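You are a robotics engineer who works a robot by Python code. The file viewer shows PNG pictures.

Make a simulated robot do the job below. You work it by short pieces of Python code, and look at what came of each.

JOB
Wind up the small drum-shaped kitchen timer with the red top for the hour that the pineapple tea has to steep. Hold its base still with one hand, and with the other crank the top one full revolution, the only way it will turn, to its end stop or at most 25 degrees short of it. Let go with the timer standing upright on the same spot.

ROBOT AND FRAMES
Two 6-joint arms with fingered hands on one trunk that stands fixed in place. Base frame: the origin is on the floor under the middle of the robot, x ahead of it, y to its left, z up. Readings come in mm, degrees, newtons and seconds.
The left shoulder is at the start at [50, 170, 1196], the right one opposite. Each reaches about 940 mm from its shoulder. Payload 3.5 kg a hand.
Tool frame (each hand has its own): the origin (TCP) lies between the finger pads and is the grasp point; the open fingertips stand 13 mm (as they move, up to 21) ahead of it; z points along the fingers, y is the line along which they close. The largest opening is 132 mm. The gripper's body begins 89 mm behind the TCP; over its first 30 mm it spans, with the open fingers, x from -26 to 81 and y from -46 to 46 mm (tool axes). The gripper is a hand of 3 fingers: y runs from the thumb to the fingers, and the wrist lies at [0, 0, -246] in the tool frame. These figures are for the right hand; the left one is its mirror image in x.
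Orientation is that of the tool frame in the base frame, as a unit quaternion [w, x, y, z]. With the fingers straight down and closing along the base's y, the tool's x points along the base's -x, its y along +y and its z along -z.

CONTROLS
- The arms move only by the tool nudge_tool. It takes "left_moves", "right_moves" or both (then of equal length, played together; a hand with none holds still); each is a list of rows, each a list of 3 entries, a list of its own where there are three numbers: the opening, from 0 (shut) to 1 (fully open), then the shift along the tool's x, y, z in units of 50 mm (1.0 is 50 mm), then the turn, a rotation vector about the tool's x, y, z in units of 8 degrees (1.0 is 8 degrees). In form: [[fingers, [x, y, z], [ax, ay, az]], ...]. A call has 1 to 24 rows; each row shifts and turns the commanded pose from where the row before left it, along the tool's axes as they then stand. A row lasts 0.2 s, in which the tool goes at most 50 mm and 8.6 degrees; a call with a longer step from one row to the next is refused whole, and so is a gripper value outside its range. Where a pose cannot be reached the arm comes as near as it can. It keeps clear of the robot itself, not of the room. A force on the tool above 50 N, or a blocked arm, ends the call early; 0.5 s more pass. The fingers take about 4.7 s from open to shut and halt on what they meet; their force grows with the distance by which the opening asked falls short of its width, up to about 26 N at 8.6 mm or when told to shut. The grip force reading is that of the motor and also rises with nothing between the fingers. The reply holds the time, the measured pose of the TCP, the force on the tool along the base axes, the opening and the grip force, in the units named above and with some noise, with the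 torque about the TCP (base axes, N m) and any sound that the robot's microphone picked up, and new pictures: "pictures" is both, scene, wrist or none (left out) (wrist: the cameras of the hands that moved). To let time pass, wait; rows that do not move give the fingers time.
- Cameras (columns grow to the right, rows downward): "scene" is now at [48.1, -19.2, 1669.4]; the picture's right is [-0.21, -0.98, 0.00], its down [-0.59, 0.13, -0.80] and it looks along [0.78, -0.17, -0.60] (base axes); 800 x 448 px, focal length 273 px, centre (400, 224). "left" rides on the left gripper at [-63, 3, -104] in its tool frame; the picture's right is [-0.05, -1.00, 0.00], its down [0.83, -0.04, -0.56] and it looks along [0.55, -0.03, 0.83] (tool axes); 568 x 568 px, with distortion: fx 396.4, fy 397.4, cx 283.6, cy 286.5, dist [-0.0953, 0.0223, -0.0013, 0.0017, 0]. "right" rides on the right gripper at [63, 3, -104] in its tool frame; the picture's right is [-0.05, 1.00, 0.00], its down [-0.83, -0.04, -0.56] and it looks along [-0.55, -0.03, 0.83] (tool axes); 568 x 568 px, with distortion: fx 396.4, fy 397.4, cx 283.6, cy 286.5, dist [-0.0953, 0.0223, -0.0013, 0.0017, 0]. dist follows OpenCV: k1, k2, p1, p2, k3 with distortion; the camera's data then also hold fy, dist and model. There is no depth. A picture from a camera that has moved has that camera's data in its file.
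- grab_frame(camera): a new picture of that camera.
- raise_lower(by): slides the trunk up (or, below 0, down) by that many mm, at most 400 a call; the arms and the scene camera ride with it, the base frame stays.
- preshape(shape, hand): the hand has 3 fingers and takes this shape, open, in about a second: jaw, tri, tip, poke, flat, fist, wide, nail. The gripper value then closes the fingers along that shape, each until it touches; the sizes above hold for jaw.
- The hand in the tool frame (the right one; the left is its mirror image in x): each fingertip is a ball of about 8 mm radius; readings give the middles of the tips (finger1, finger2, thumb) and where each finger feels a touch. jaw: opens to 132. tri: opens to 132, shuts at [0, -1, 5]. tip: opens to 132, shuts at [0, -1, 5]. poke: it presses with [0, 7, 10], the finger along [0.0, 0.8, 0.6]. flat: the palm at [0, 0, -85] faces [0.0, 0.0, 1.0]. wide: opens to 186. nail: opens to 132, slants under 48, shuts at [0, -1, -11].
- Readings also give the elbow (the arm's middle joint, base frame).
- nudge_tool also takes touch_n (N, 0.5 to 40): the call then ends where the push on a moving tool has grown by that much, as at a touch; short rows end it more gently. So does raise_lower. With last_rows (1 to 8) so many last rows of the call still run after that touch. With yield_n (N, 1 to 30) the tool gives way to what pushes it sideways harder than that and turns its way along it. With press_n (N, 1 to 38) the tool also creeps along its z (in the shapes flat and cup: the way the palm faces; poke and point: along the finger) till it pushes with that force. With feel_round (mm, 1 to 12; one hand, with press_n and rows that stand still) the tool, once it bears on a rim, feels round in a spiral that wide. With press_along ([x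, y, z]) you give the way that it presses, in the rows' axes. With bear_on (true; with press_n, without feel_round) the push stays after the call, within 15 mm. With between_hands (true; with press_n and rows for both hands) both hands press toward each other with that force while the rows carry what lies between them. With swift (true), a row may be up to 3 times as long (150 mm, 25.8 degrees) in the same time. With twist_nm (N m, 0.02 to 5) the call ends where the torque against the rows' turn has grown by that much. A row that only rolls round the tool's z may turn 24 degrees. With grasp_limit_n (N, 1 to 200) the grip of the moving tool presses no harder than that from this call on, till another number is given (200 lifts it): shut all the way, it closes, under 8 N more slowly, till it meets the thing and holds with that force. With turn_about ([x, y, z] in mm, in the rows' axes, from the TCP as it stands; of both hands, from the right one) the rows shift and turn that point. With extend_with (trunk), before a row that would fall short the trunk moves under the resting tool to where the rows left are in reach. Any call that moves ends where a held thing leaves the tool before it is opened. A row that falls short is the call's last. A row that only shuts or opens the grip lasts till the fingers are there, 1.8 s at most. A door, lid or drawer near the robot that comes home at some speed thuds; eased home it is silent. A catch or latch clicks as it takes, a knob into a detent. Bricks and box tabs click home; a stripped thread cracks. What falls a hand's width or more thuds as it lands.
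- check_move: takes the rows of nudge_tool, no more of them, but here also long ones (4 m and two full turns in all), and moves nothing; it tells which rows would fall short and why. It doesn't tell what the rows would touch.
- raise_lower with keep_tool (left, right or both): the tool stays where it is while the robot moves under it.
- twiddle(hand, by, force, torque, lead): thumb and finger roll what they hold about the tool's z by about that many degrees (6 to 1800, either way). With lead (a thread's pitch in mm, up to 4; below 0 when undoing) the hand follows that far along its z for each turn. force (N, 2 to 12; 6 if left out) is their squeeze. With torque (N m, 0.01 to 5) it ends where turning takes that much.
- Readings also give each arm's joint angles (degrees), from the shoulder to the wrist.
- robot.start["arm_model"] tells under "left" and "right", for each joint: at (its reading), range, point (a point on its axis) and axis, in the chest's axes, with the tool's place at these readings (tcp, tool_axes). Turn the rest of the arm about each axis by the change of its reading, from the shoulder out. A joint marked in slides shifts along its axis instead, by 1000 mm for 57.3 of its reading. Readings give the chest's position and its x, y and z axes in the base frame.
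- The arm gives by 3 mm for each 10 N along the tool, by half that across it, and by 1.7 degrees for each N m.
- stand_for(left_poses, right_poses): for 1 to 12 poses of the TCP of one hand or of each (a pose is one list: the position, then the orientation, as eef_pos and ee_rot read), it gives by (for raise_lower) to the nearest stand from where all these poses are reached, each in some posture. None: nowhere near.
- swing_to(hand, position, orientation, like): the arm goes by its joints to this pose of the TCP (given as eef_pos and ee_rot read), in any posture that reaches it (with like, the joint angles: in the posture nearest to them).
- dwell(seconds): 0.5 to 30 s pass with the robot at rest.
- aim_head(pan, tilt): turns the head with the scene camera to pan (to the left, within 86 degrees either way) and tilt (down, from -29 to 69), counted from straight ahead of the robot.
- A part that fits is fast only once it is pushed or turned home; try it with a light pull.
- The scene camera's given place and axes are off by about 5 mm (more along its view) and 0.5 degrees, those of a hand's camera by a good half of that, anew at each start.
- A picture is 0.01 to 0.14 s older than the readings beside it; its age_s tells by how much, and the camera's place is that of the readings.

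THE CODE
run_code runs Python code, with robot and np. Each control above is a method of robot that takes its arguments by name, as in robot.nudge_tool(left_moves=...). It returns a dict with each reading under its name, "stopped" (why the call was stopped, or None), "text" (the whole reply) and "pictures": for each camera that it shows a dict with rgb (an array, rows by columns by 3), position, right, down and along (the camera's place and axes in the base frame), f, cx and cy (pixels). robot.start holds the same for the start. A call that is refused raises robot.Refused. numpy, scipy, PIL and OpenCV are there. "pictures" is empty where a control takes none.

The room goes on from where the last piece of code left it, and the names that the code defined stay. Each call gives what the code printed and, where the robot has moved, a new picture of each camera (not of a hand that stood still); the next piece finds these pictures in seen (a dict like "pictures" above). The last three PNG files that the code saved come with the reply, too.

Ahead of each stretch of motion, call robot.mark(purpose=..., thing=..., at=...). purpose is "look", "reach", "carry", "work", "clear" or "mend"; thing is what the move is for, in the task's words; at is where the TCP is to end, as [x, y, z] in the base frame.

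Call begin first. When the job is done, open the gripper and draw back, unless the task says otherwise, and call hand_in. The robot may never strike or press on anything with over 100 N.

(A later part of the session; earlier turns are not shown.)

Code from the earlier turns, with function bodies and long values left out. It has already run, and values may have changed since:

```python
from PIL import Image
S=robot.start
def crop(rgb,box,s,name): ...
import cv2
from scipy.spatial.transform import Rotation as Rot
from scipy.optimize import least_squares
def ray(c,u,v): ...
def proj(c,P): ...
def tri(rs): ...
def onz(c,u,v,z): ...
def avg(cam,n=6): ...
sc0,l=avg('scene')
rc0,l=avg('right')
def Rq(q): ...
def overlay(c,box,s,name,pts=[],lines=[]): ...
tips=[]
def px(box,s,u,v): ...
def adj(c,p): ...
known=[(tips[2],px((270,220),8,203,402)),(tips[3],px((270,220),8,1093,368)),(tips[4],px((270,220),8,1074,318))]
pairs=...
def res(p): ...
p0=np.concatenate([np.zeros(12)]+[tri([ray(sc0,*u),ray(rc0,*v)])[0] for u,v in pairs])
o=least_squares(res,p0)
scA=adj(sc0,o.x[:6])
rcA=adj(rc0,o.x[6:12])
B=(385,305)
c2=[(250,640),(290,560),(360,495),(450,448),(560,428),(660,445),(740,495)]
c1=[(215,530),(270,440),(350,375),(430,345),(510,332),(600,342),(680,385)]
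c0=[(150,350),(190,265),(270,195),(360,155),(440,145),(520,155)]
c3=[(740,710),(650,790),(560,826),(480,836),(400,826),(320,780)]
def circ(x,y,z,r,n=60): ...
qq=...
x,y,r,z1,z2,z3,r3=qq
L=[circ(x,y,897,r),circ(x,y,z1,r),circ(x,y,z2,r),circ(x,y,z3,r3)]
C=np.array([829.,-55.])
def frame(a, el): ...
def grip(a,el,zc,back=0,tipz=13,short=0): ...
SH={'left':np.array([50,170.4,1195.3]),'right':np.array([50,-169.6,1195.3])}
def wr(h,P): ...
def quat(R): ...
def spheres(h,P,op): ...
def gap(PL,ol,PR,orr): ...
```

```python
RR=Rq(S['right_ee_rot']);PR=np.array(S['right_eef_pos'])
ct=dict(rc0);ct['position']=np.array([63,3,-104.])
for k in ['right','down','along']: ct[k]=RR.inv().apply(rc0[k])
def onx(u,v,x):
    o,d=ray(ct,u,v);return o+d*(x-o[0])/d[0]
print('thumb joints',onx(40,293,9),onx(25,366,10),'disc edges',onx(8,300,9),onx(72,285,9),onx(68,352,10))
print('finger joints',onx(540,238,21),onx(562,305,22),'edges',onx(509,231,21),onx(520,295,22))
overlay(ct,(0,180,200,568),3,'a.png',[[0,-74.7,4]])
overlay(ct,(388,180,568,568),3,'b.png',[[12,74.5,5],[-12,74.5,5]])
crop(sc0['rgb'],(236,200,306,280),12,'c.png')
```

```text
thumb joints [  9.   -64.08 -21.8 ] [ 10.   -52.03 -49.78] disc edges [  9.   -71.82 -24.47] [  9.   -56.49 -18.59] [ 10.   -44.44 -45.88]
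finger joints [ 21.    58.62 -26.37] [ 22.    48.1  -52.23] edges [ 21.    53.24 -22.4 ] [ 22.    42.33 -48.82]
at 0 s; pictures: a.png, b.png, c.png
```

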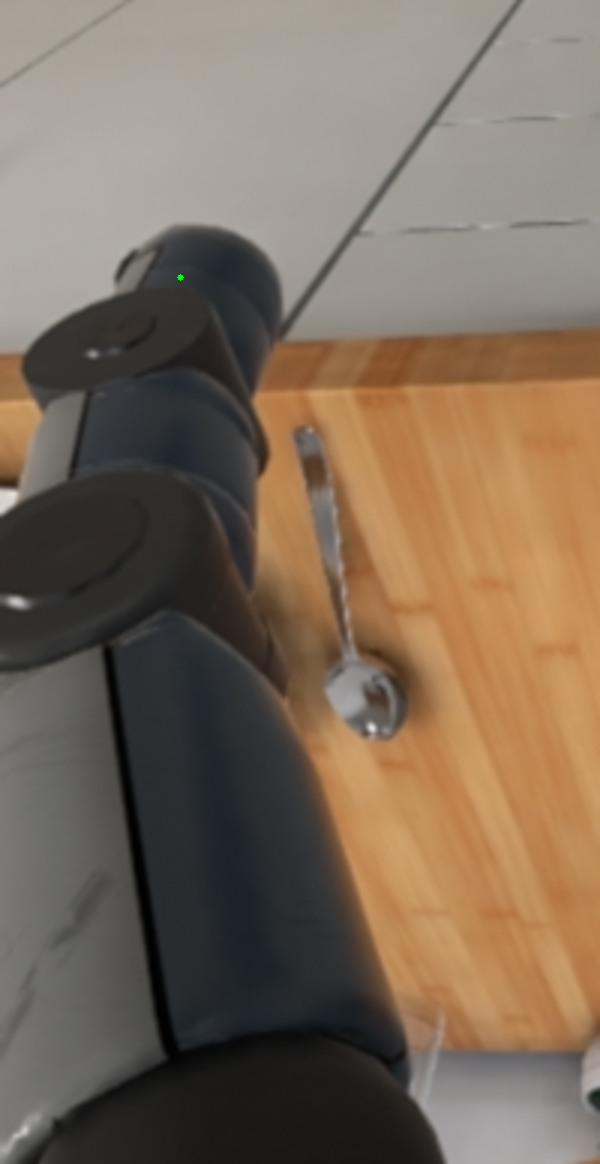

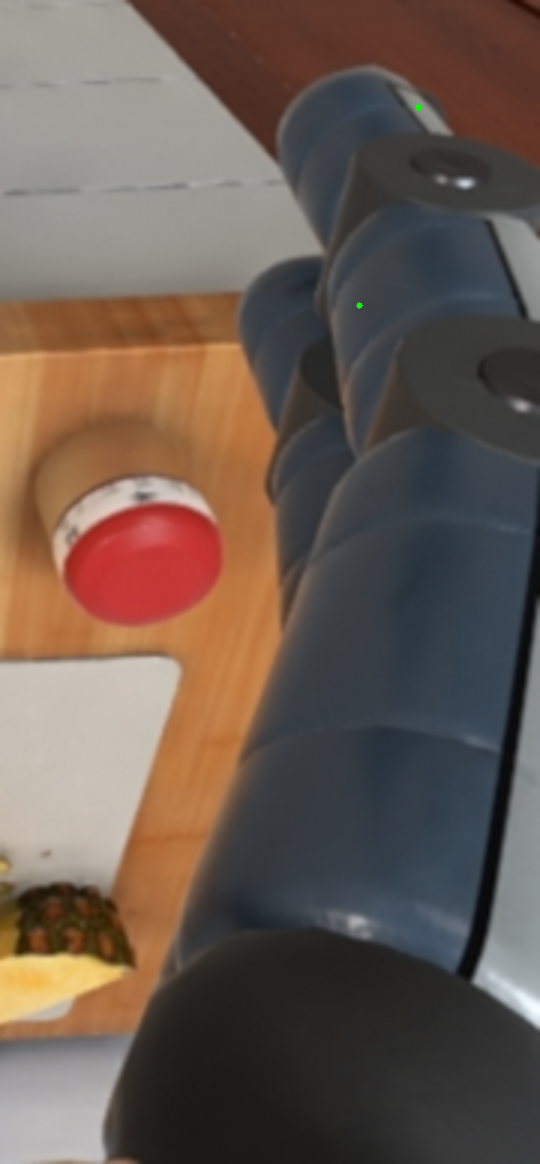

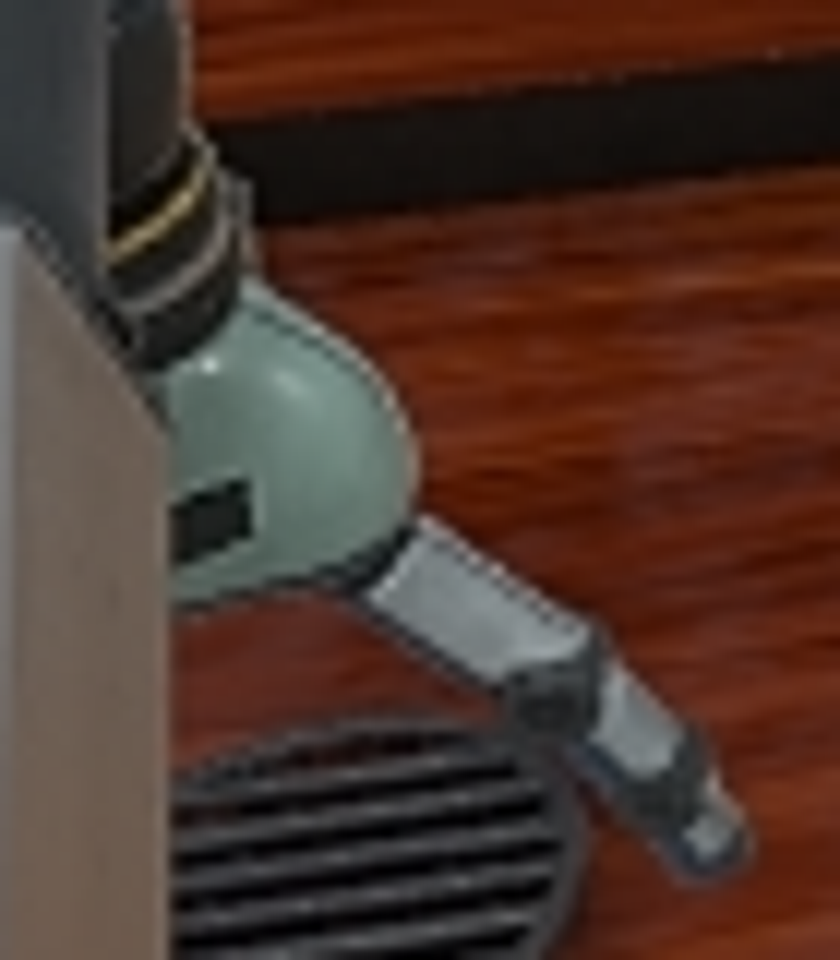

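```python
FL=Rot.from_euler('z',180,degrees=True)
def G(h,a,el,zc,back=0,short=0,tipz=12.5):
    p,R=grip(a,el,zc,back,tipz,short)
    return (p,R*FL) if h=='right' else (p,R)      # both cameras up
def spheres(h,P,op):
    s=1 if h=='right' else -1;y=op/2+8.5;tz=-59+np.sqrt(72**2-(y-41)**2);L=[]
    for x,sg in [(12,1),(-12,1),(0,-1)]:
        for t in np.linspace(0,1,12): L.append([x,sg*(30+(y-30)*t),-89+(tz-30+89)*t,11.5-2*t])
        for t in np.linspace(0,1,7): L.append([x,sg*y,tz-30+30*t,9.5-1.5*t])
    for yy in np.linspace(-35,35,7):
        for xx in [-16,0,16]:
            for zz in [-98,-113,-128]: L.append([xx,yy,zz,12])
    for yy in [-8,8]:
        for xx in [45,65]: L.append([s*xx,yy,-108,18])
    for zz in np.linspace(-160,-246,6): L.append([0,0,zz,42])
    L=np.array(L,float);L[:,:3]=P[0]+P[1].apply(L[:,:3]);return L
AM=S['arm_model']
def fk(h,q,ch=np.array([0.1,0.4,1194.6])):
    m=AM[h];p=np.array(m['tcp']);R=Rot.from_matrix(np.array(m['tool_axes']).T)
    for i in range(6,-1,-1):
        ax=np.array(m['axis'][i]);d=q[i]-m['at'][i]
        if not ax.any(): continue
        if m['slides'][i]: p=p+ax*d*1000/57.3
        else:
            r=Rot.from_rotvec(ax*np.radians(d));o=np.array(m['point'][i]);p=o+r.apply(p-o);R=r*R
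    return p+ch,R
def ik(h,P,q0,ch=np.array([0.1,0.4,1194.6])):
    def f(q):
        p,R=fk(h,q,ch);return np.r_[p-P[0],200*(R*P[1].inv()).as_rotvec(),1e-3*(q-q0)]
    return least_squares(f,np.array(q0,float)).x
for dz in [0,-60,-100,-140]:
    for h in SH: SH[h][2]=1195.3+dz
    print(dz,'hold',[(a,round(wr('left',G('left',a,14,917,short=2)))) for a in [60,63,66,69]],
      'crank',[(el,a,round(wr('right',G('right',a,el,945)))) for el in [52,55] for a in [-52,-55,-58]])
for h in SH: SH[h][2]=1195.3
for eh in [10,14,20]:
  for el in [52,55]:
    print(eh,el,[(a,gap(G('left',66,eh,917,short=2),62,G('right',a,el,945),76)) for a in [-55,-30,0,10,15,20,25,30]])
print(ik('left',G('left',62,14,917),S['left_joint angles']))
for a in [-55,-30,0,20]: print(ik('right',G('right',a,55,945),[0,90,0,14,0,-60,60]))
```

```text
0 hold [(60, 687), (63, 698), (66, 710), (69, 721)] crank [(52, -52, 683), (52, -55, 689), (52, -58, 697), (55, -52, 689), (55, -55, 695), (55, -58, 702)]
-60 hold [(60, 671), (63, 682), (66, 694), (69, 706)] crank [(52, -52, 681), (52, -55, 688), (52, -58, 695), (55, -52, 688), (55, -55, 694), (55, -58, 701)]
-100 hold [(60, 663), (63, 674), (66, 686), (69, 698)] crank [(52, -52, 683), (52, -55, 690), (52, -58, 697), (55, -52, 690), (55, -55, 697), (55, -58, 703)]
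-140 hold [(60, 657), (63, 669), (66, 680), (69, 693)] crank [(52, -52, 687), (52, -55, 694), (52, -58, 701), (55, -52, 695), (55, -55, 701), (55, -58, 708)]
10 52 [(-55, (np.float64(7.2), 47, 56)), (-30, (np.float64(19.0), 45, 55)), (0, (np.float64(2.2), 27, 56)), (10, (np.float64(-3.0), 28, 56)), (15, (np.float64(-4.5), 28, 56)), (20, (np.float64(-6.0), 29, 56)), (25, (np.float64(-6.2), 29, 56)), (30, (np.float64(-6.4), 30, 56))]
10 55 [(-55, (np.float64(7.2), 47, 56)), (-30, (np.float64(19.2), 45, 55)), (0, (np.float64(2.2), 27, 56)), (10, (np.float64(-3.0), 28, 56)), (15, (np.float64(-4.5), 28, 56)), (20, (np.float64(-6.0), 29, 56)), (25, (np.float64(-6.2), 29, 56)), (30, (np.float64(-6.4), 30, 56))]
14 52 [(-55, (np.float64(4.7), 46, 56)), (-30, (np.float64(16.4), 45, 54)), (0, (np.float64(0.8), 27, 56)), (10, (np.float64(-4.7), 28, 56)), (15, (np.float64(-6.8), 28, 56)), (20, (np.float64(-8.0), 29, 56)), (25, (np.float64(-8.7), 29, 56)), (30, (np.float64(-8.3), 30, 56))]
14 55 [(-55, (np.float64(4.7), 46, 56)), (-30, (np.float64(16.9), 45, 55)), (0, (np.float64(0.8), 27, 56)), (10, (np.float64(-4.7), 28, 56)), (15, (np.float64(-6.8), 28, 56)), (20, (np.float64(-8.0), 29, 56)), (25, (np.float64(-8.7), 29, 56)), (30, (np.float64(-8.3), 30, 56))]
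20 52 [(-55, (np.float64(0.9), 46, 56)), (-30, (np.float64(12.6), 45, 53)), (0, (np.float64(-0.1), 27, 56)), (10, (np.float64(-6.1), 28, 56)), (15, (np.float64(-9.1), 28, 56)), (20, (np.float64(-10.6), 28, 56)), (25, (np.float64(-12.1), 29, 56)), (30, (np.float64(-16.5), 121, 57))]
20 55 [(-55, (np.float64(0.9), 46, 56)), (-30, (np.float64(13.2), 45, 54)), (0, (np.float64(-0.1), 27, 56)), (10, (np.float64(-6.1), 28, 56)), (15, (np.float64(-9.1), 28, 56)), (20, (np.float64(-10.6), 28, 56)), (25, (np.float64(-12.1), 29, 56)), (30, (np.float64(-14.6), 121, 57))]
[ -0.32  71.93  -0.    15.79  84.16 -59.17 -12.91]
[  0.57  86.83   0.    15.76  30.6  -68.36  27.61]
[ -3.55  86.63   0.    13.34  17.97 -55.9   57.52]
[-10.3   86.57   0.    12.72  -7.45 -52.26 103.05]
[-14.5   86.68   0.    13.85 -22.34 -58.72 131.42]
at 0 s; pictures: none, as the robot has not moved
```

```python
def rows_from(P0,path,ops):
    rows=[];p,R=P0
    for (p1,R1),op in zip(path,ops):
        rows.append([float(op),(R.inv().apply(p1-p)/50).tolist(),(np.degrees((R.inv()*R1).as_rotvec())/8).tolist()]);p,R=p1,R1
    return rows
def prof(n,r=3):
    v=np.minimum(np.minimum(np.arange(1,n+1),np.arange(n,0,-1)),r)/r;return np.cumsum(v)/v.sum()
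def line(P0,P1,n,r=3,via=None):
    w=(P0[1].inv()*P1[1]).as_rotvec();v=(P0[0]+P1[0])/2 if via is None else np.array(via)
    return [((1-s)**2*P0[0]+2*s*(1-s)*v+s*s*P1[0],P0[1]*Rot.from_rotvec(w*s)) for s in prof(n,r)]
def pose(r,h): return np.array(r[h+'_eef_pos']),Rq(r[h+'_ee_rot'])
dz=np.array([0,0,-100.]);ch=np.array([0.1,0.4,1094.6])
L0=(pose(S,'left')[0]+dz,pose(S,'left')[1]);R0=(pose(S,'right')[0]+dz,pose(S,'right')[1])
L1=G('left',67,12,917+18,back=72);R1=G('right',-45,54,945,back=100)
print(L1[0],R1[0],np.degrees((L0[1].inv()*L1[1]).magnitude()),np.degrees((R0[1].inv()*R1[1]).magnitude()))
pl=line(L0,L1,19,via=[735,140,1010]);pr=line(R0,R1,19,via=[690,-185,1085])
ql=np.array(S['left_joint angles']);qr=np.array(S['right_joint angles'])
for a,b in zip(pl,pr):
    ql=ik('left',a,ql,ch);qr=ik('right',b,qr,ch);A=spheres('left',a,110)
    print(ql.round(),qr.round(),gap(a,100,b,100)[0],(A[:,2]-A[:,3]).min().round())
for sh in [0,4,6]:
    print(sh,[(a,gap(G('left',67,12,917,short=2),62,G('right',a,54,946,short=sh),72)[0]) for a in [-56,-50,-5,0,4,8,12]])
```

```text
[796.7   21.08 952.57] [ 782.24 -101.76 1036.01] 99.2626684650666 137.29907727972892
[   5.  111.    0.    9.    1. -110.   84.] [   6.  114.    0.    8.    1. -115.  -93.] 295.8 1045.0
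[   5.  111.   -0.    9.    3. -107.   83.] [   6.  114.   -0.    8.    3. -115.  -87.] 288.5 1038.0
[   5.  110.   -0.    9.    7. -103.   80.] [   7.  113.   -0.    9.    5. -115.  -79.] 274.2 1028.0
[  6. 109.  -0.   9.  10. -99.  77.] [   7.  112.   -0.   10.    8. -114.  -71.] 260.7 1019.0
[  6. 108.  -0.   9.  14. -94.  73.] [   8.  111.   -0.   11.   11. -114.  -63.] 248.4 1010.0
[  7. 107.  -0.   9.  18. -90.  69.] [   8.  111.   -0.   12.   14. -113.  -54.] 237.4 1001.0
[  7. 105.  -0.   9.  22. -86.  65.] [   8.  110.   -0.   12.   17. -111.  -46.] 227.8 993.0
[  7. 103.  -0.   9.  26. -82.  60.] [   8.  109.   -0.   13.   19. -110.  -38.] 219.4 985.0
[  8. 101.  -0.   9.  31. -79.  55.] [   9.  109.   -0.   13.   22. -108.  -30.] 212.1 977.0
[  8.  99.  -0.   9.  36. -76.  49.] [   9.  108.   -0.   13.   24. -105.  -22.] 205.7 970.0
[  8.  97.  -0.   9.  41. -73.  43.] [   8.  107.   -0.   13.   25. -102.  -14.] 199.9 964.0
[  8.  95.  -0.   9.  47. -71.  36.] [   8.  107.   -0.   14.   27. -100.   -6.] 194.5 958.0
[  8.  93.  -0.  10.  53. -70.  30.] [  8. 106.  -0.  14.  28. -96.   1.] 174.1 952.0
[  8.  90.  -0.  10.  59. -69.  23.] [  7. 105.  -0.  13.  28. -93.   9.] 149.4 947.0
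[  8.  88.  -0.  11.  64. -69.  16.] [  6. 105.  -0.  13.  29. -89.  17.] 125.6 943.0
[  7.  86.  -0.  12.  70. -69.   9.] [  5. 104.  -0.  13.  28. -86.  25.] 103.7 938.0
[  7.  84.  -0.  13.  75. -70.   2.] [  4. 103.  -0.  13.  28. -82.  33.] 85.3 934.0
[  7.  83.  -0.  14.  78. -72.  -2.] [  4. 103.  -0.  13.  27. -79.  39.] 76.1 932.0
[  6.  82.  -0.  14.  80. -72.  -5.] [  3. 103.  -0.  13.  27. -78.  42.] 72.8 931.0
0 [(-56, np.float64(7.0)), (-50, np.float64(9.0)), (-5, np.float64(6.4)), (0, np.float64(3.5)), (4, np.float64(1.3)), (8, np.float64(-0.8)), (12, np.float64(-2.6))]
4 [(-56, np.float64(6.0)), (-50, np.float64(7.2)), (-5, np.float64(9.8)), (0, np.float64(6.4)), (4, np.float64(4.0)), (8, np.float64(1.9)), (12, np.float64(-0.4))]
6 [(-56, np.float64(5.8)), (-50, np.float64(6.4)), (-5, np.float64(11.6)), (0, np.float64(8.0)), (4, np.float64(5.4)), (8, np.float64(3.0)), (12, np.float64(1.0))]
at 0 s; pictures: none, as the robot has not moved
```

```python
robot.mark(purpose='reach',thing='kitchen timer',at=L1[0].tolist())
r=robot.raise_lower(by=-100)
L0=pose(r,'left');R0=pose(r,'right')
pl=line(L0,L1,19,via=[735,140,1010]);pr=line(R0,R1,19,via=[690,-185,1045])
ops=np.clip(np.linspace(1,0.6,19),0.68,1)
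rl=rows_from(L0,pl,ops);rr=rows_from(R0,pr,ops)
print(r['text'])
print(robot.check_move(left_moves=rl,right_moves=rr)['text'])
```

```text
t: 1.9
left_eef_pos: [593.9, 214.4, 1064.6]
left_ee_rot: [0.0, 0.0, 1.0, 0.001]
left_contact_force: [0.1, -0.4, -0.5]
left_ft_torque: [-0.01, -0.01, 0.01]
left_opening: 132.0
left_gripper_force: 0.0
left_shape: jaw
left_fingertips: [[-11.9, 74.7, 5.1], [11.7, 73.8, 5.2], [-0.8, -74.8, 4.0]]
left_joint angles: [4.7, 111.8, 0.0, 9.6, 0.0, -111.8, 85.3]
left_elbow: [498.5, 208.0, 1273.1]
right_eef_pos: [547.7, -217.6, 1077.0]
right_ee_rot: [-0.001, 0.0, 1.0, 0.0]
right_contact_force: [0.7, 0.3, -0.3]
right_ft_torque: [-0.01, 0.02, -0.05]
right_opening: 132.1
right_gripper_force: 0.0
right_shape: jaw
right_fingertips: [[11.5, 74.7, 5.2], [-12.1, 74.1, 4.7], [-0.1, -74.7, 4.0]]
right_joint angles: [5.4, 114.7, 0.0, 7.4, 0.0, -114.7, -95.4]
right_elbow: [455.1, -206.9, 1279.3]
trunk travel left (down, up): [-581.0, 129.0]
chest position: [1.1, -0.3, 1094.6]
chest axes: [[1.0, 0.0, -0.0002], [0.0, 1.0, 0.0], [0.0002, 0.0, 1.0]]
head pan, tilt: [-12.3, 36.8]
every row is in reach
left fingertips at the last pose, as now bent (base frame): [[867.0, 43.0, 965.0], [865.0, 48.0, 941.0], [729.0, -12.0, 953.0]]
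right fingertips at the last pose, as now bent (base frame): [[842.0, -145.0, 1040.0], [829.0, -159.0, 1026.0], [730.0, -47.0, 1033.0]]
at 2 s; pictures: scene, right, left
```

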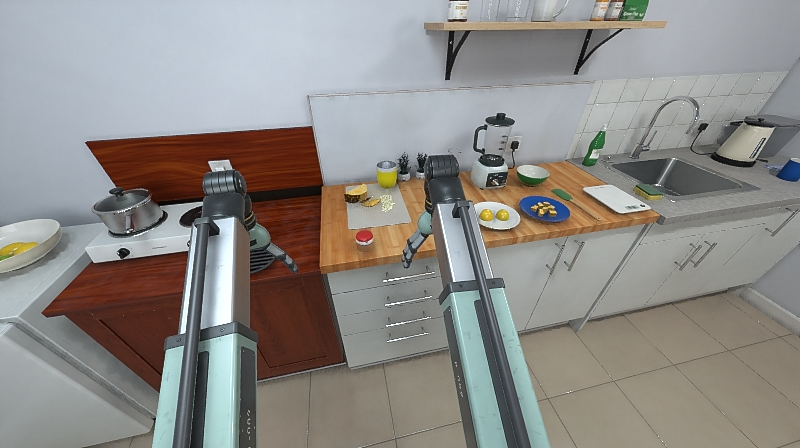

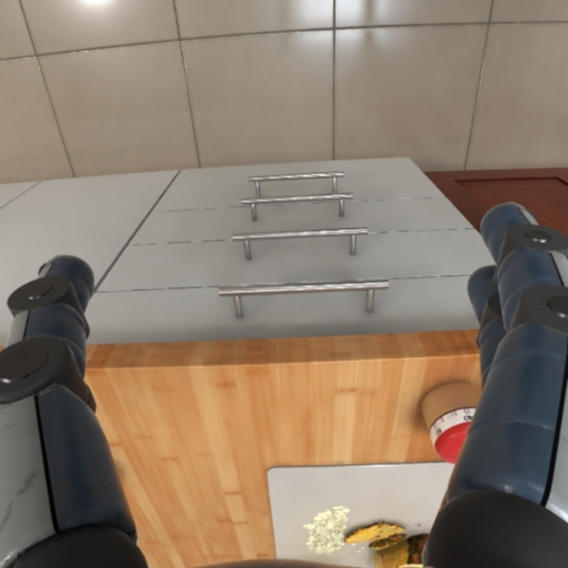

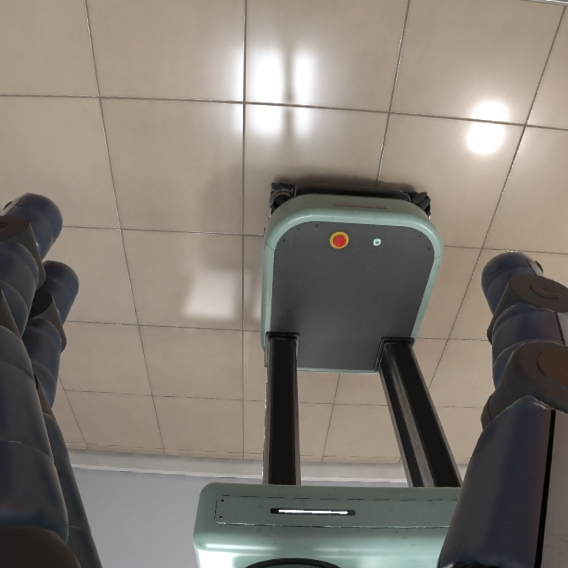

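```python
rc1,_=avg('right',8)
im=Image.fromarray(rc1['rgb'].astype('uint8')).crop((405,370,495,470)).rotate(180);im.resize((900,1000),Image.LANCZOS).save('a.png')
# plane height by image agreement
def ortho(c,z,x0,x1,y0,y1,st=1.):
    X,Y=np.meshgrid(np.arange(x0,x1,st),np.arange(y0,y1,st),indexing='ij')
    u=proj(c,np.stack([X.ravel(),Y.ravel(),np.full(X.size,z)],1)).astype('f').reshape(*X.shape,2)
    return cv2.remap(c['rgb'].astype('f'),u[...,0],u[...,1],cv2.INTER_LINEAR)
for z in range(880,921,4):
    a=ortho(rc0,z,745,1000,-330,-110).mean(2);b=ortho(rc1,z,745,1000,-330,-110).mean(2)
    a-=cv2.GaussianBlur(a,(0,0),8);b-=cv2.GaussianBlur(b,(0,0),8)
    print(z,np.corrcoef(a.ravel(),b.ravel())[0,1].round(3))
```

```text
880 0.089
884 0.149
888 0.237
892 0.359
896 0.529
900 0.73
904 0.883
908 0.89
912 0.736
916 0.434
920 0.337
at 2 s; pictures: a.png
```

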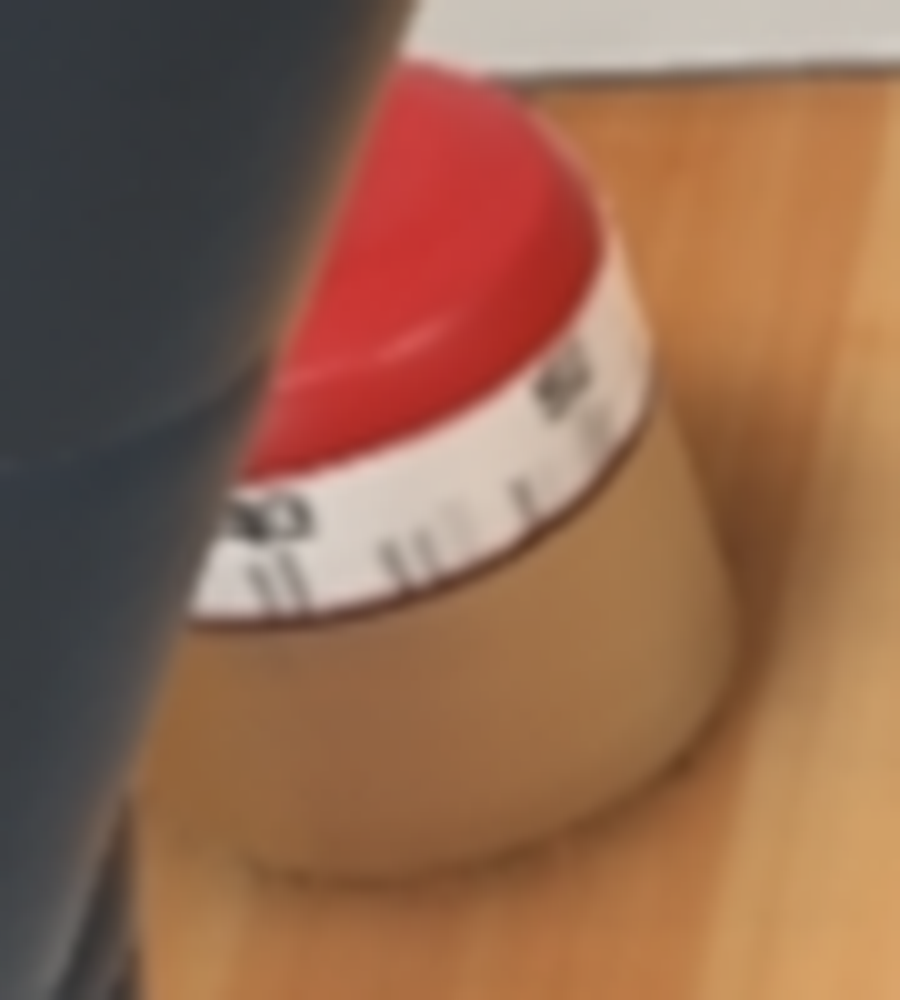

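```python
C=np.array([824.,-57.])
L1=G('left',67,12,922+16,back=72);R1=G('right',-47,54,950,back=95)
pl=line(L0,L1,19,via=[735,140,1012]);pr=line(R0,R1,19,via=[690,-185,1045])
rl=rows_from(L0,pl,ops);rr=rows_from(R0,pr,ops)
robot.mark(purpose='reach',thing='kitchen timer',at=L1[0].tolist())
r=robot.nudge_tool(left_moves=rl,right_moves=rr)
print(r['text']);print(L1[0],quat(L1[1]),R1[0],quat(R1[1]))
lc2,_=avg('left');rc2,_=avg('right')
```

```text
t: 7.0
left_eef_pos: [789.4, 18.9, 958.2]
left_ee_rot: [0.526, 0.426, 0.649, -0.348]
left_contact_force: [-0.1, 0.5, -0.7]
left_ft_torque: [-0.01, -0.01, -0.03]
left_opening: 89.3
left_gripper_force: 0.0
left_shape: jaw
left_fingertips: [[-11.9, 53.0, 4.8], [12.3, 53.0, 5.5], [-0.1, -53.5, 4.1]]
left_joint angles: [6.3, 82.5, 0.0, 13.5, 80.0, -72.2, -3.9]
left_elbow: [596.4, 234.0, 1020.6]
right_eef_pos: [780.5, -101.0, 1038.0]
right_ee_rot: [-0.124, 0.872, 0.379, 0.285]
right_contact_force: [0.6, 0.9, -0.6]
right_ft_torque: [0.0, 0.03, -0.01]
right_opening: 88.3
right_gripper_force: 0.0
right_shape: jaw
right_fingertips: [[11.8, 52.4, 5.2], [-12.7, 51.6, 5.2], [-0.7, -54.1, 4.2]]
right_joint angles: [3.4, 102.8, 0.0, 13.1, 27.6, -79.3, 39.9]
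right_elbow: [580.5, -203.3, 1214.8]
left joints allow a turn about the tool's z of: [160.0, -170.0]
right joints allow a turn about the tool's z of: [130.0, -210.0]
trunk travel left (down, up): [-581.0, 129.0]
chest position: [1.4, -0.3, 1094.5]
chest axes: [[1.0, 0.0, -0.0004], [0.0, 1.0, 0.0], [0.0004, 0.0, 1.0]]
head pan, tilt: [-12.3, 36.8]
[791.7   19.08 955.57] [np.float64(0.5247813516342255), np.float64(0.42893559911400153), np.float64(0.6480509989357259), np.float64(-0.34734519943145287)] [ 780.91 -103.21 1036.97] [np.float64(-0.1232202387890883), np.float64(0.8721759595780904), np.float64(0.3792329003679808), np.float64(0.28338714784775676)]
at 7 s; pictures: scene, right, left
```

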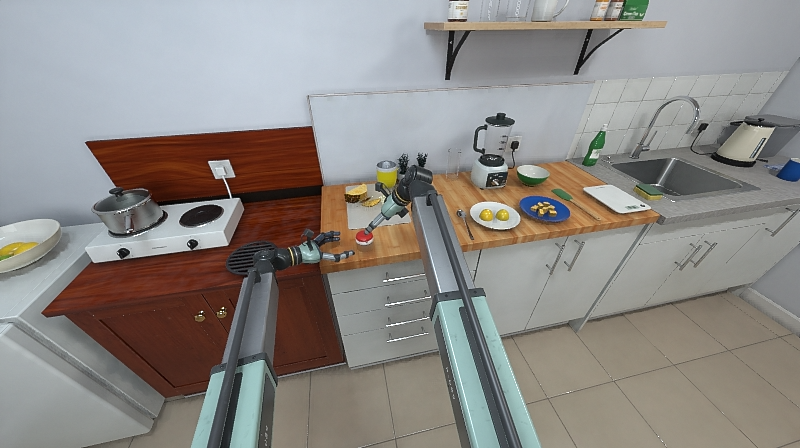

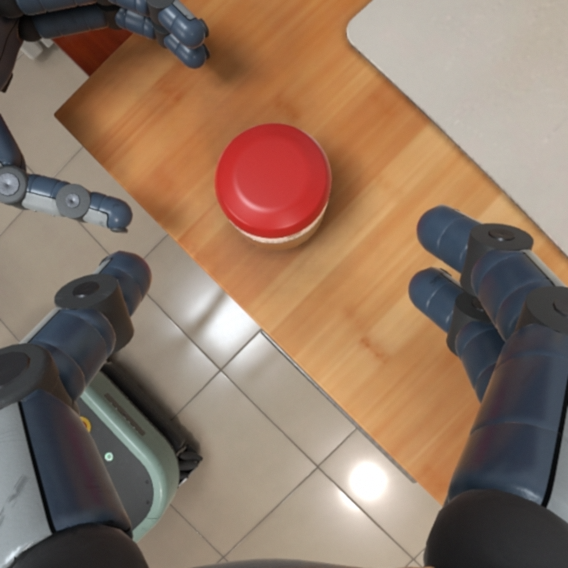

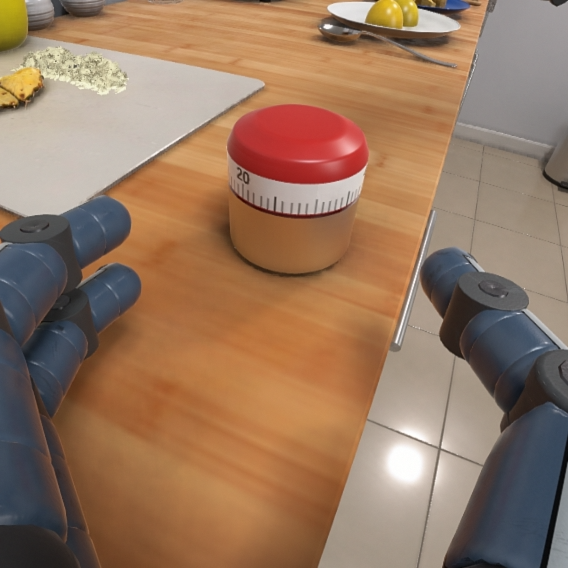

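```python
crop(lc2['rgb'],(205,90,395,290),5,'a.png')
crop(rc2['rgb'],(195,105,355,265),6,'b.png')
```

```text
at 7 s; pictures: a.png, b.png
```

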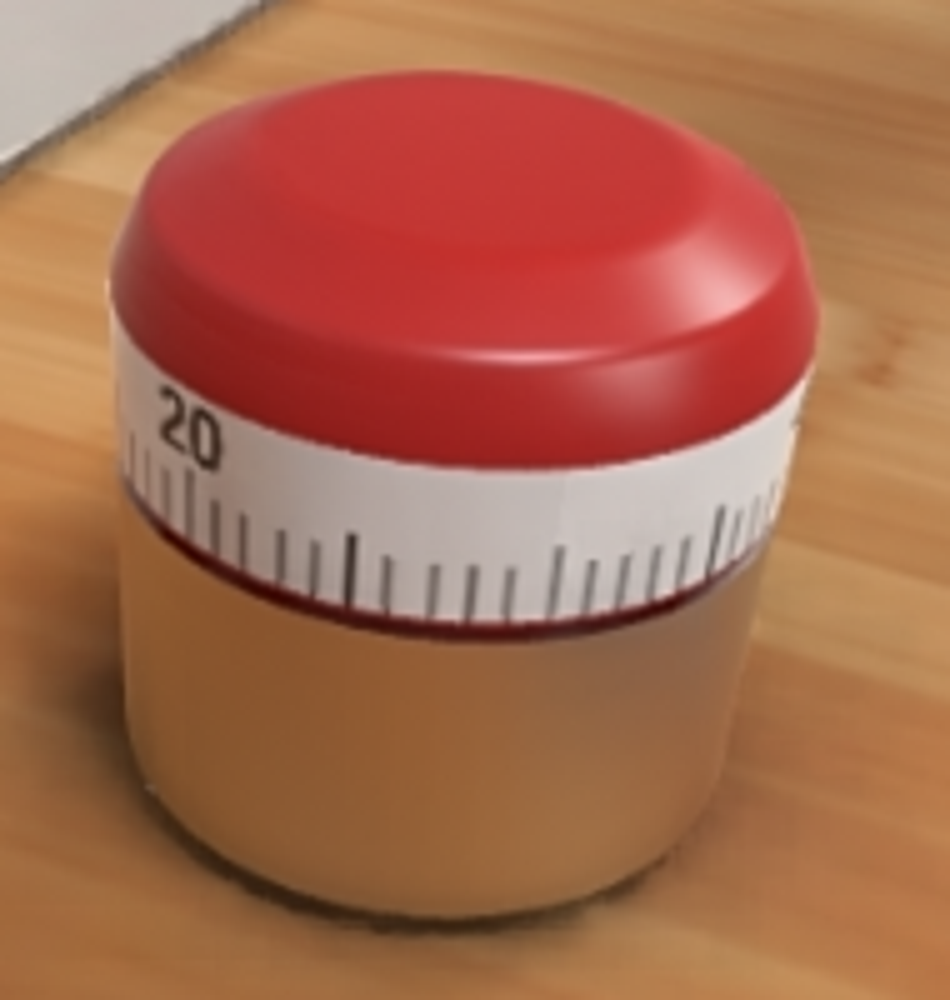

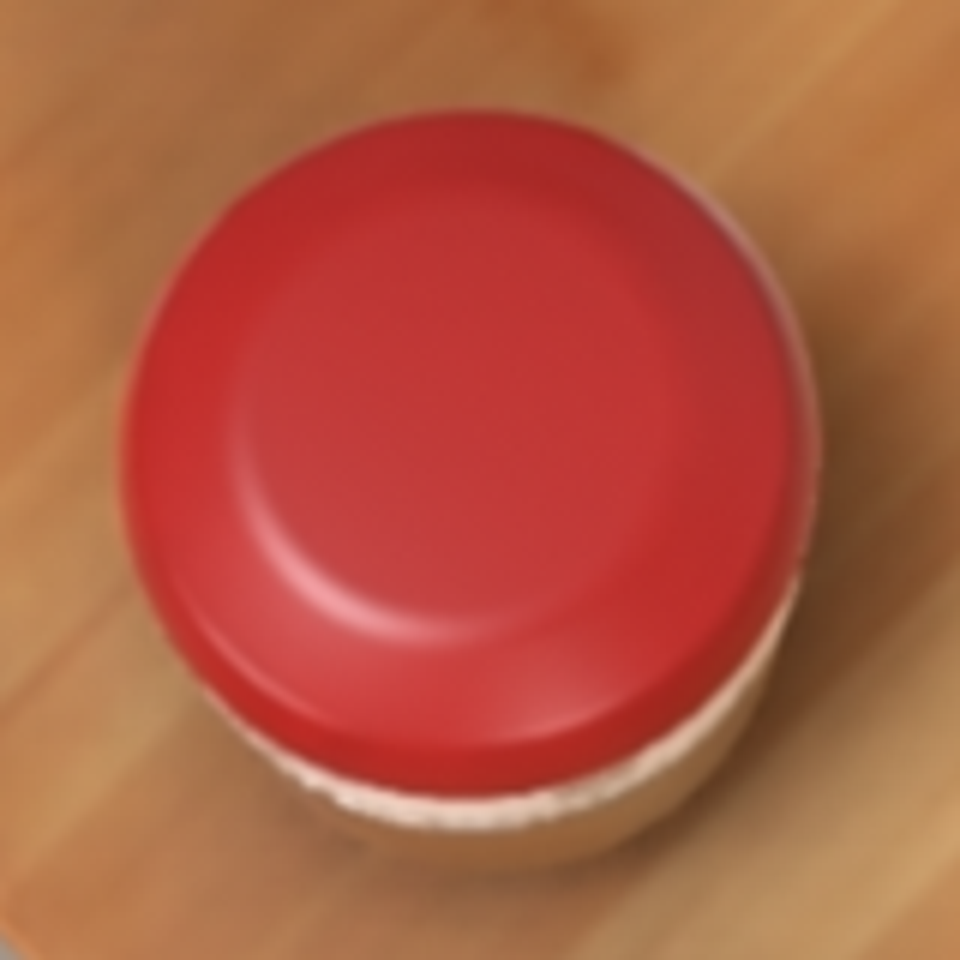

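```python
BL=(205,90);BR=(195,105)
obs=[(lc2,BL,5,'bt',[(135,338),(200,396),(300,440),(400,462),(500,469),(600,460),(700,433),(780,395)]),
(lc2,BL,5,'seam',[(150,530),(220,580),(300,615),(400,637),(490,643),(580,636),(660,615),(730,581)]),
(lc2,BL,5,'bot',[(170,812),(240,870),(330,905),(440,918),(540,906),(620,875),(690,820)]),
(lc2,BL,5,'sh',[(165,262),(250,322),(380,357),(510,362),(640,345),(750,305)]),
(rc2,BR,6,'bt',[(210,690),(280,750),(360,786),(450,800),(540,791),(640,752),(730,684),(790,590),(821,460),(118,460),(135,350),(790,310)]),
(rc2,BR,6,'bot',[(420,862),(500,872),(600,848),(690,780)])]
def f(p):
    x,y,r,z0,z1,z2,z3,r3,rb=p;D={'bt':(z2,r),'seam':(z1,r),'bot':(z0,rb),'sh':(z3,r3)};out=[]
    for c,B,s,k,pts in obs:
        for u in pts:
            P=onz(c,*px(B,s,*u),D[k][0]);out.append(np.hypot(P[0]-x,P[1]-y)-D[k][1])
    return out
q=least_squares(f,[825,-55,30,900,932,948,956,28,29]);print(q.x,q.cost)
x,y,rad,z0,z1,z2,z3,r3,rb=q.x
L=[circ(x,y,z0,rb),circ(x,y,z1,rad),circ(x,y,z2,rad),circ(x,y,z3,r3)]
overlay(lc2,(205,90,395,290),5,'a.png',lines=L)
pL,RL=pose(r,'left');tl=[pL+RL.apply(t) for t in r['left_fingertips']]
overlay(rc2,(0,0,400,280),3,'b.png',pts=tl,lines=L)
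print('board corner',tri([ray(rc2,347,33),ray(rc0,447.5,400.5),ray(scA,351.7,248.3)]))
print('board far corner',tri([ray(lc2,264,83),ray(rc0,271,404.5),ray(rc1,268,468)]))
def az_of(c,u,v,cen,rad):
    o,d=ray(c,u,v);oo=o[:2]-cen;A=d[:2]@d[:2];Bq=2*oo@d[:2];Cq=oo@oo-rad**2
    t=(-Bq-np.sqrt(Bq*Bq-4*A*Cq))/(2*A);P=o+t*d;return np.degrees(np.arctan2(P[1]-cen[1],-(P[0]-cen[0]))),P[2]
for u in [(190,505),(352,570),(557,585),(718,540)]: print(az_of(lc2,*px(BL,5,*u),q.x[:2],rad))
print(lc2['position'],pL+RL.apply([-63,3,-104]))
```

```text
[815.75 -55.85  32.49 912.64 942.78 959.27 966.38  29.01  33.66] 70.53628889359602
board corner (array([927.04,  -7.51, 915.1 ]), [np.float64(4.995001292981637), np.float64(2.472194719192683), np.float64(3.801028852221949)])
board far corner (array([ 928.48, -254.95,  910.72]), [np.float64(1.206814644169337), np.float64(0.01273746281508626), np.float64(1.21506791984551)])
(np.float64(116.08567283761434), np.float64(947.6242416085464))
(np.float64(85.65179521493538), np.float64(948.1934374048748))
(np.float64(55.544101499458115), np.float64(948.5117941571743))
(np.float64(28.341719843240007), np.float64(949.5840777801612))
[ 759.3  103.7 1040.2] [ 757.3   101.86 1041.15]
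at 7 s; pictures: a.png, b.png
```

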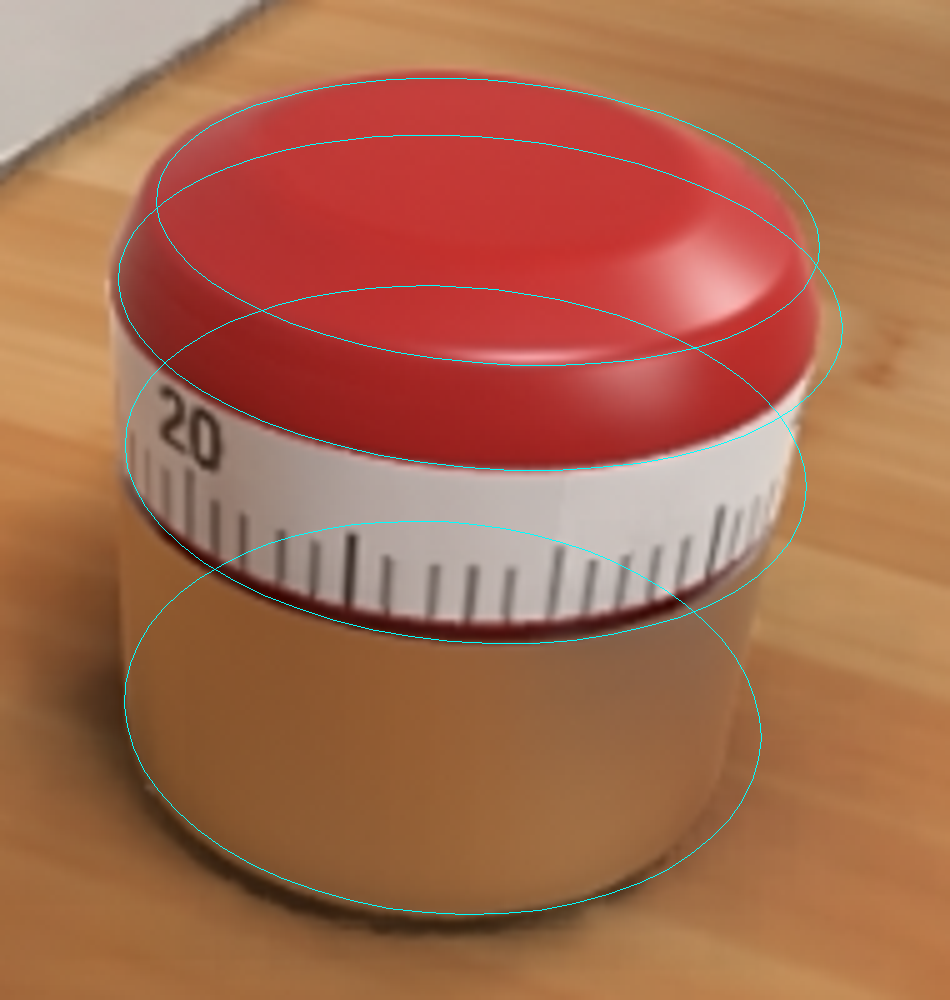

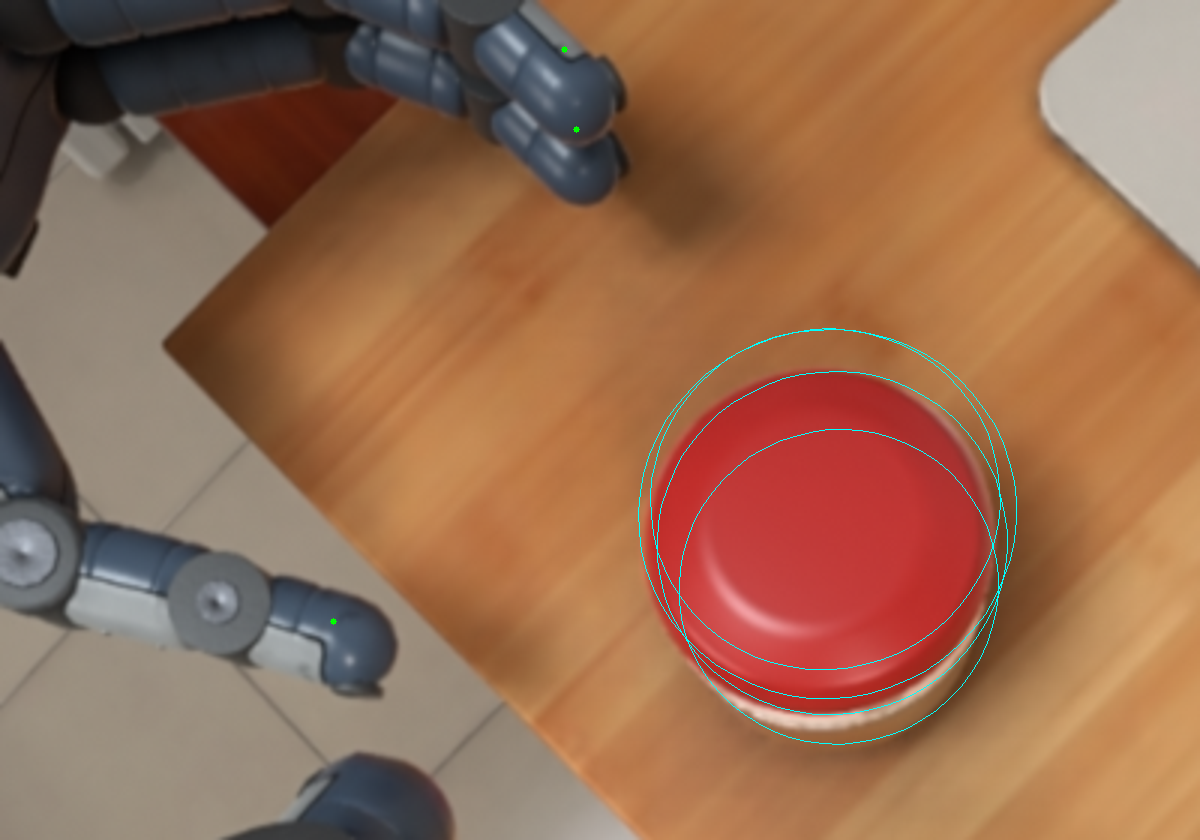

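```python
def tipsW(r,h):
    p,R=pose(r,h);return [p+R.apply(t) for t in r[h+'_fingertips']]
def tile(items,name,s=6,w=80):
    ims=[np.array(Image.fromarray(c['rgb'].astype('uint8')).crop((x,y,x+w,y+w)).resize((w*s,w*s),Image.BICUBIC)) for c,x,y in items]
    Image.fromarray(np.hstack(ims)).save(name)
tile([(lc2,65,180),(lc2,75,245),(lc2,410,235)],'a.png')
tile([(rc2,405,195),(rc2,395,255),(rc2,85,235)],'b.png')
tile([(rc0,470,190),(rc0,455,250),(rc0,25,240)],'c.png')
for _ in range(2):
    g=robot.grab_frame(camera='left');print(g.keys(),g['pictures']['left']['position'])
```

```text
dict_keys(['stopped', 'text', 'taken', 'pictures']) [ 759.3  103.7 1040.2]
dict_keys(['stopped', 'text', 'taken', 'pictures']) [ 759.3  103.7 1040.2]
at 7 s; pictures: a.png, b.png, c.png
```

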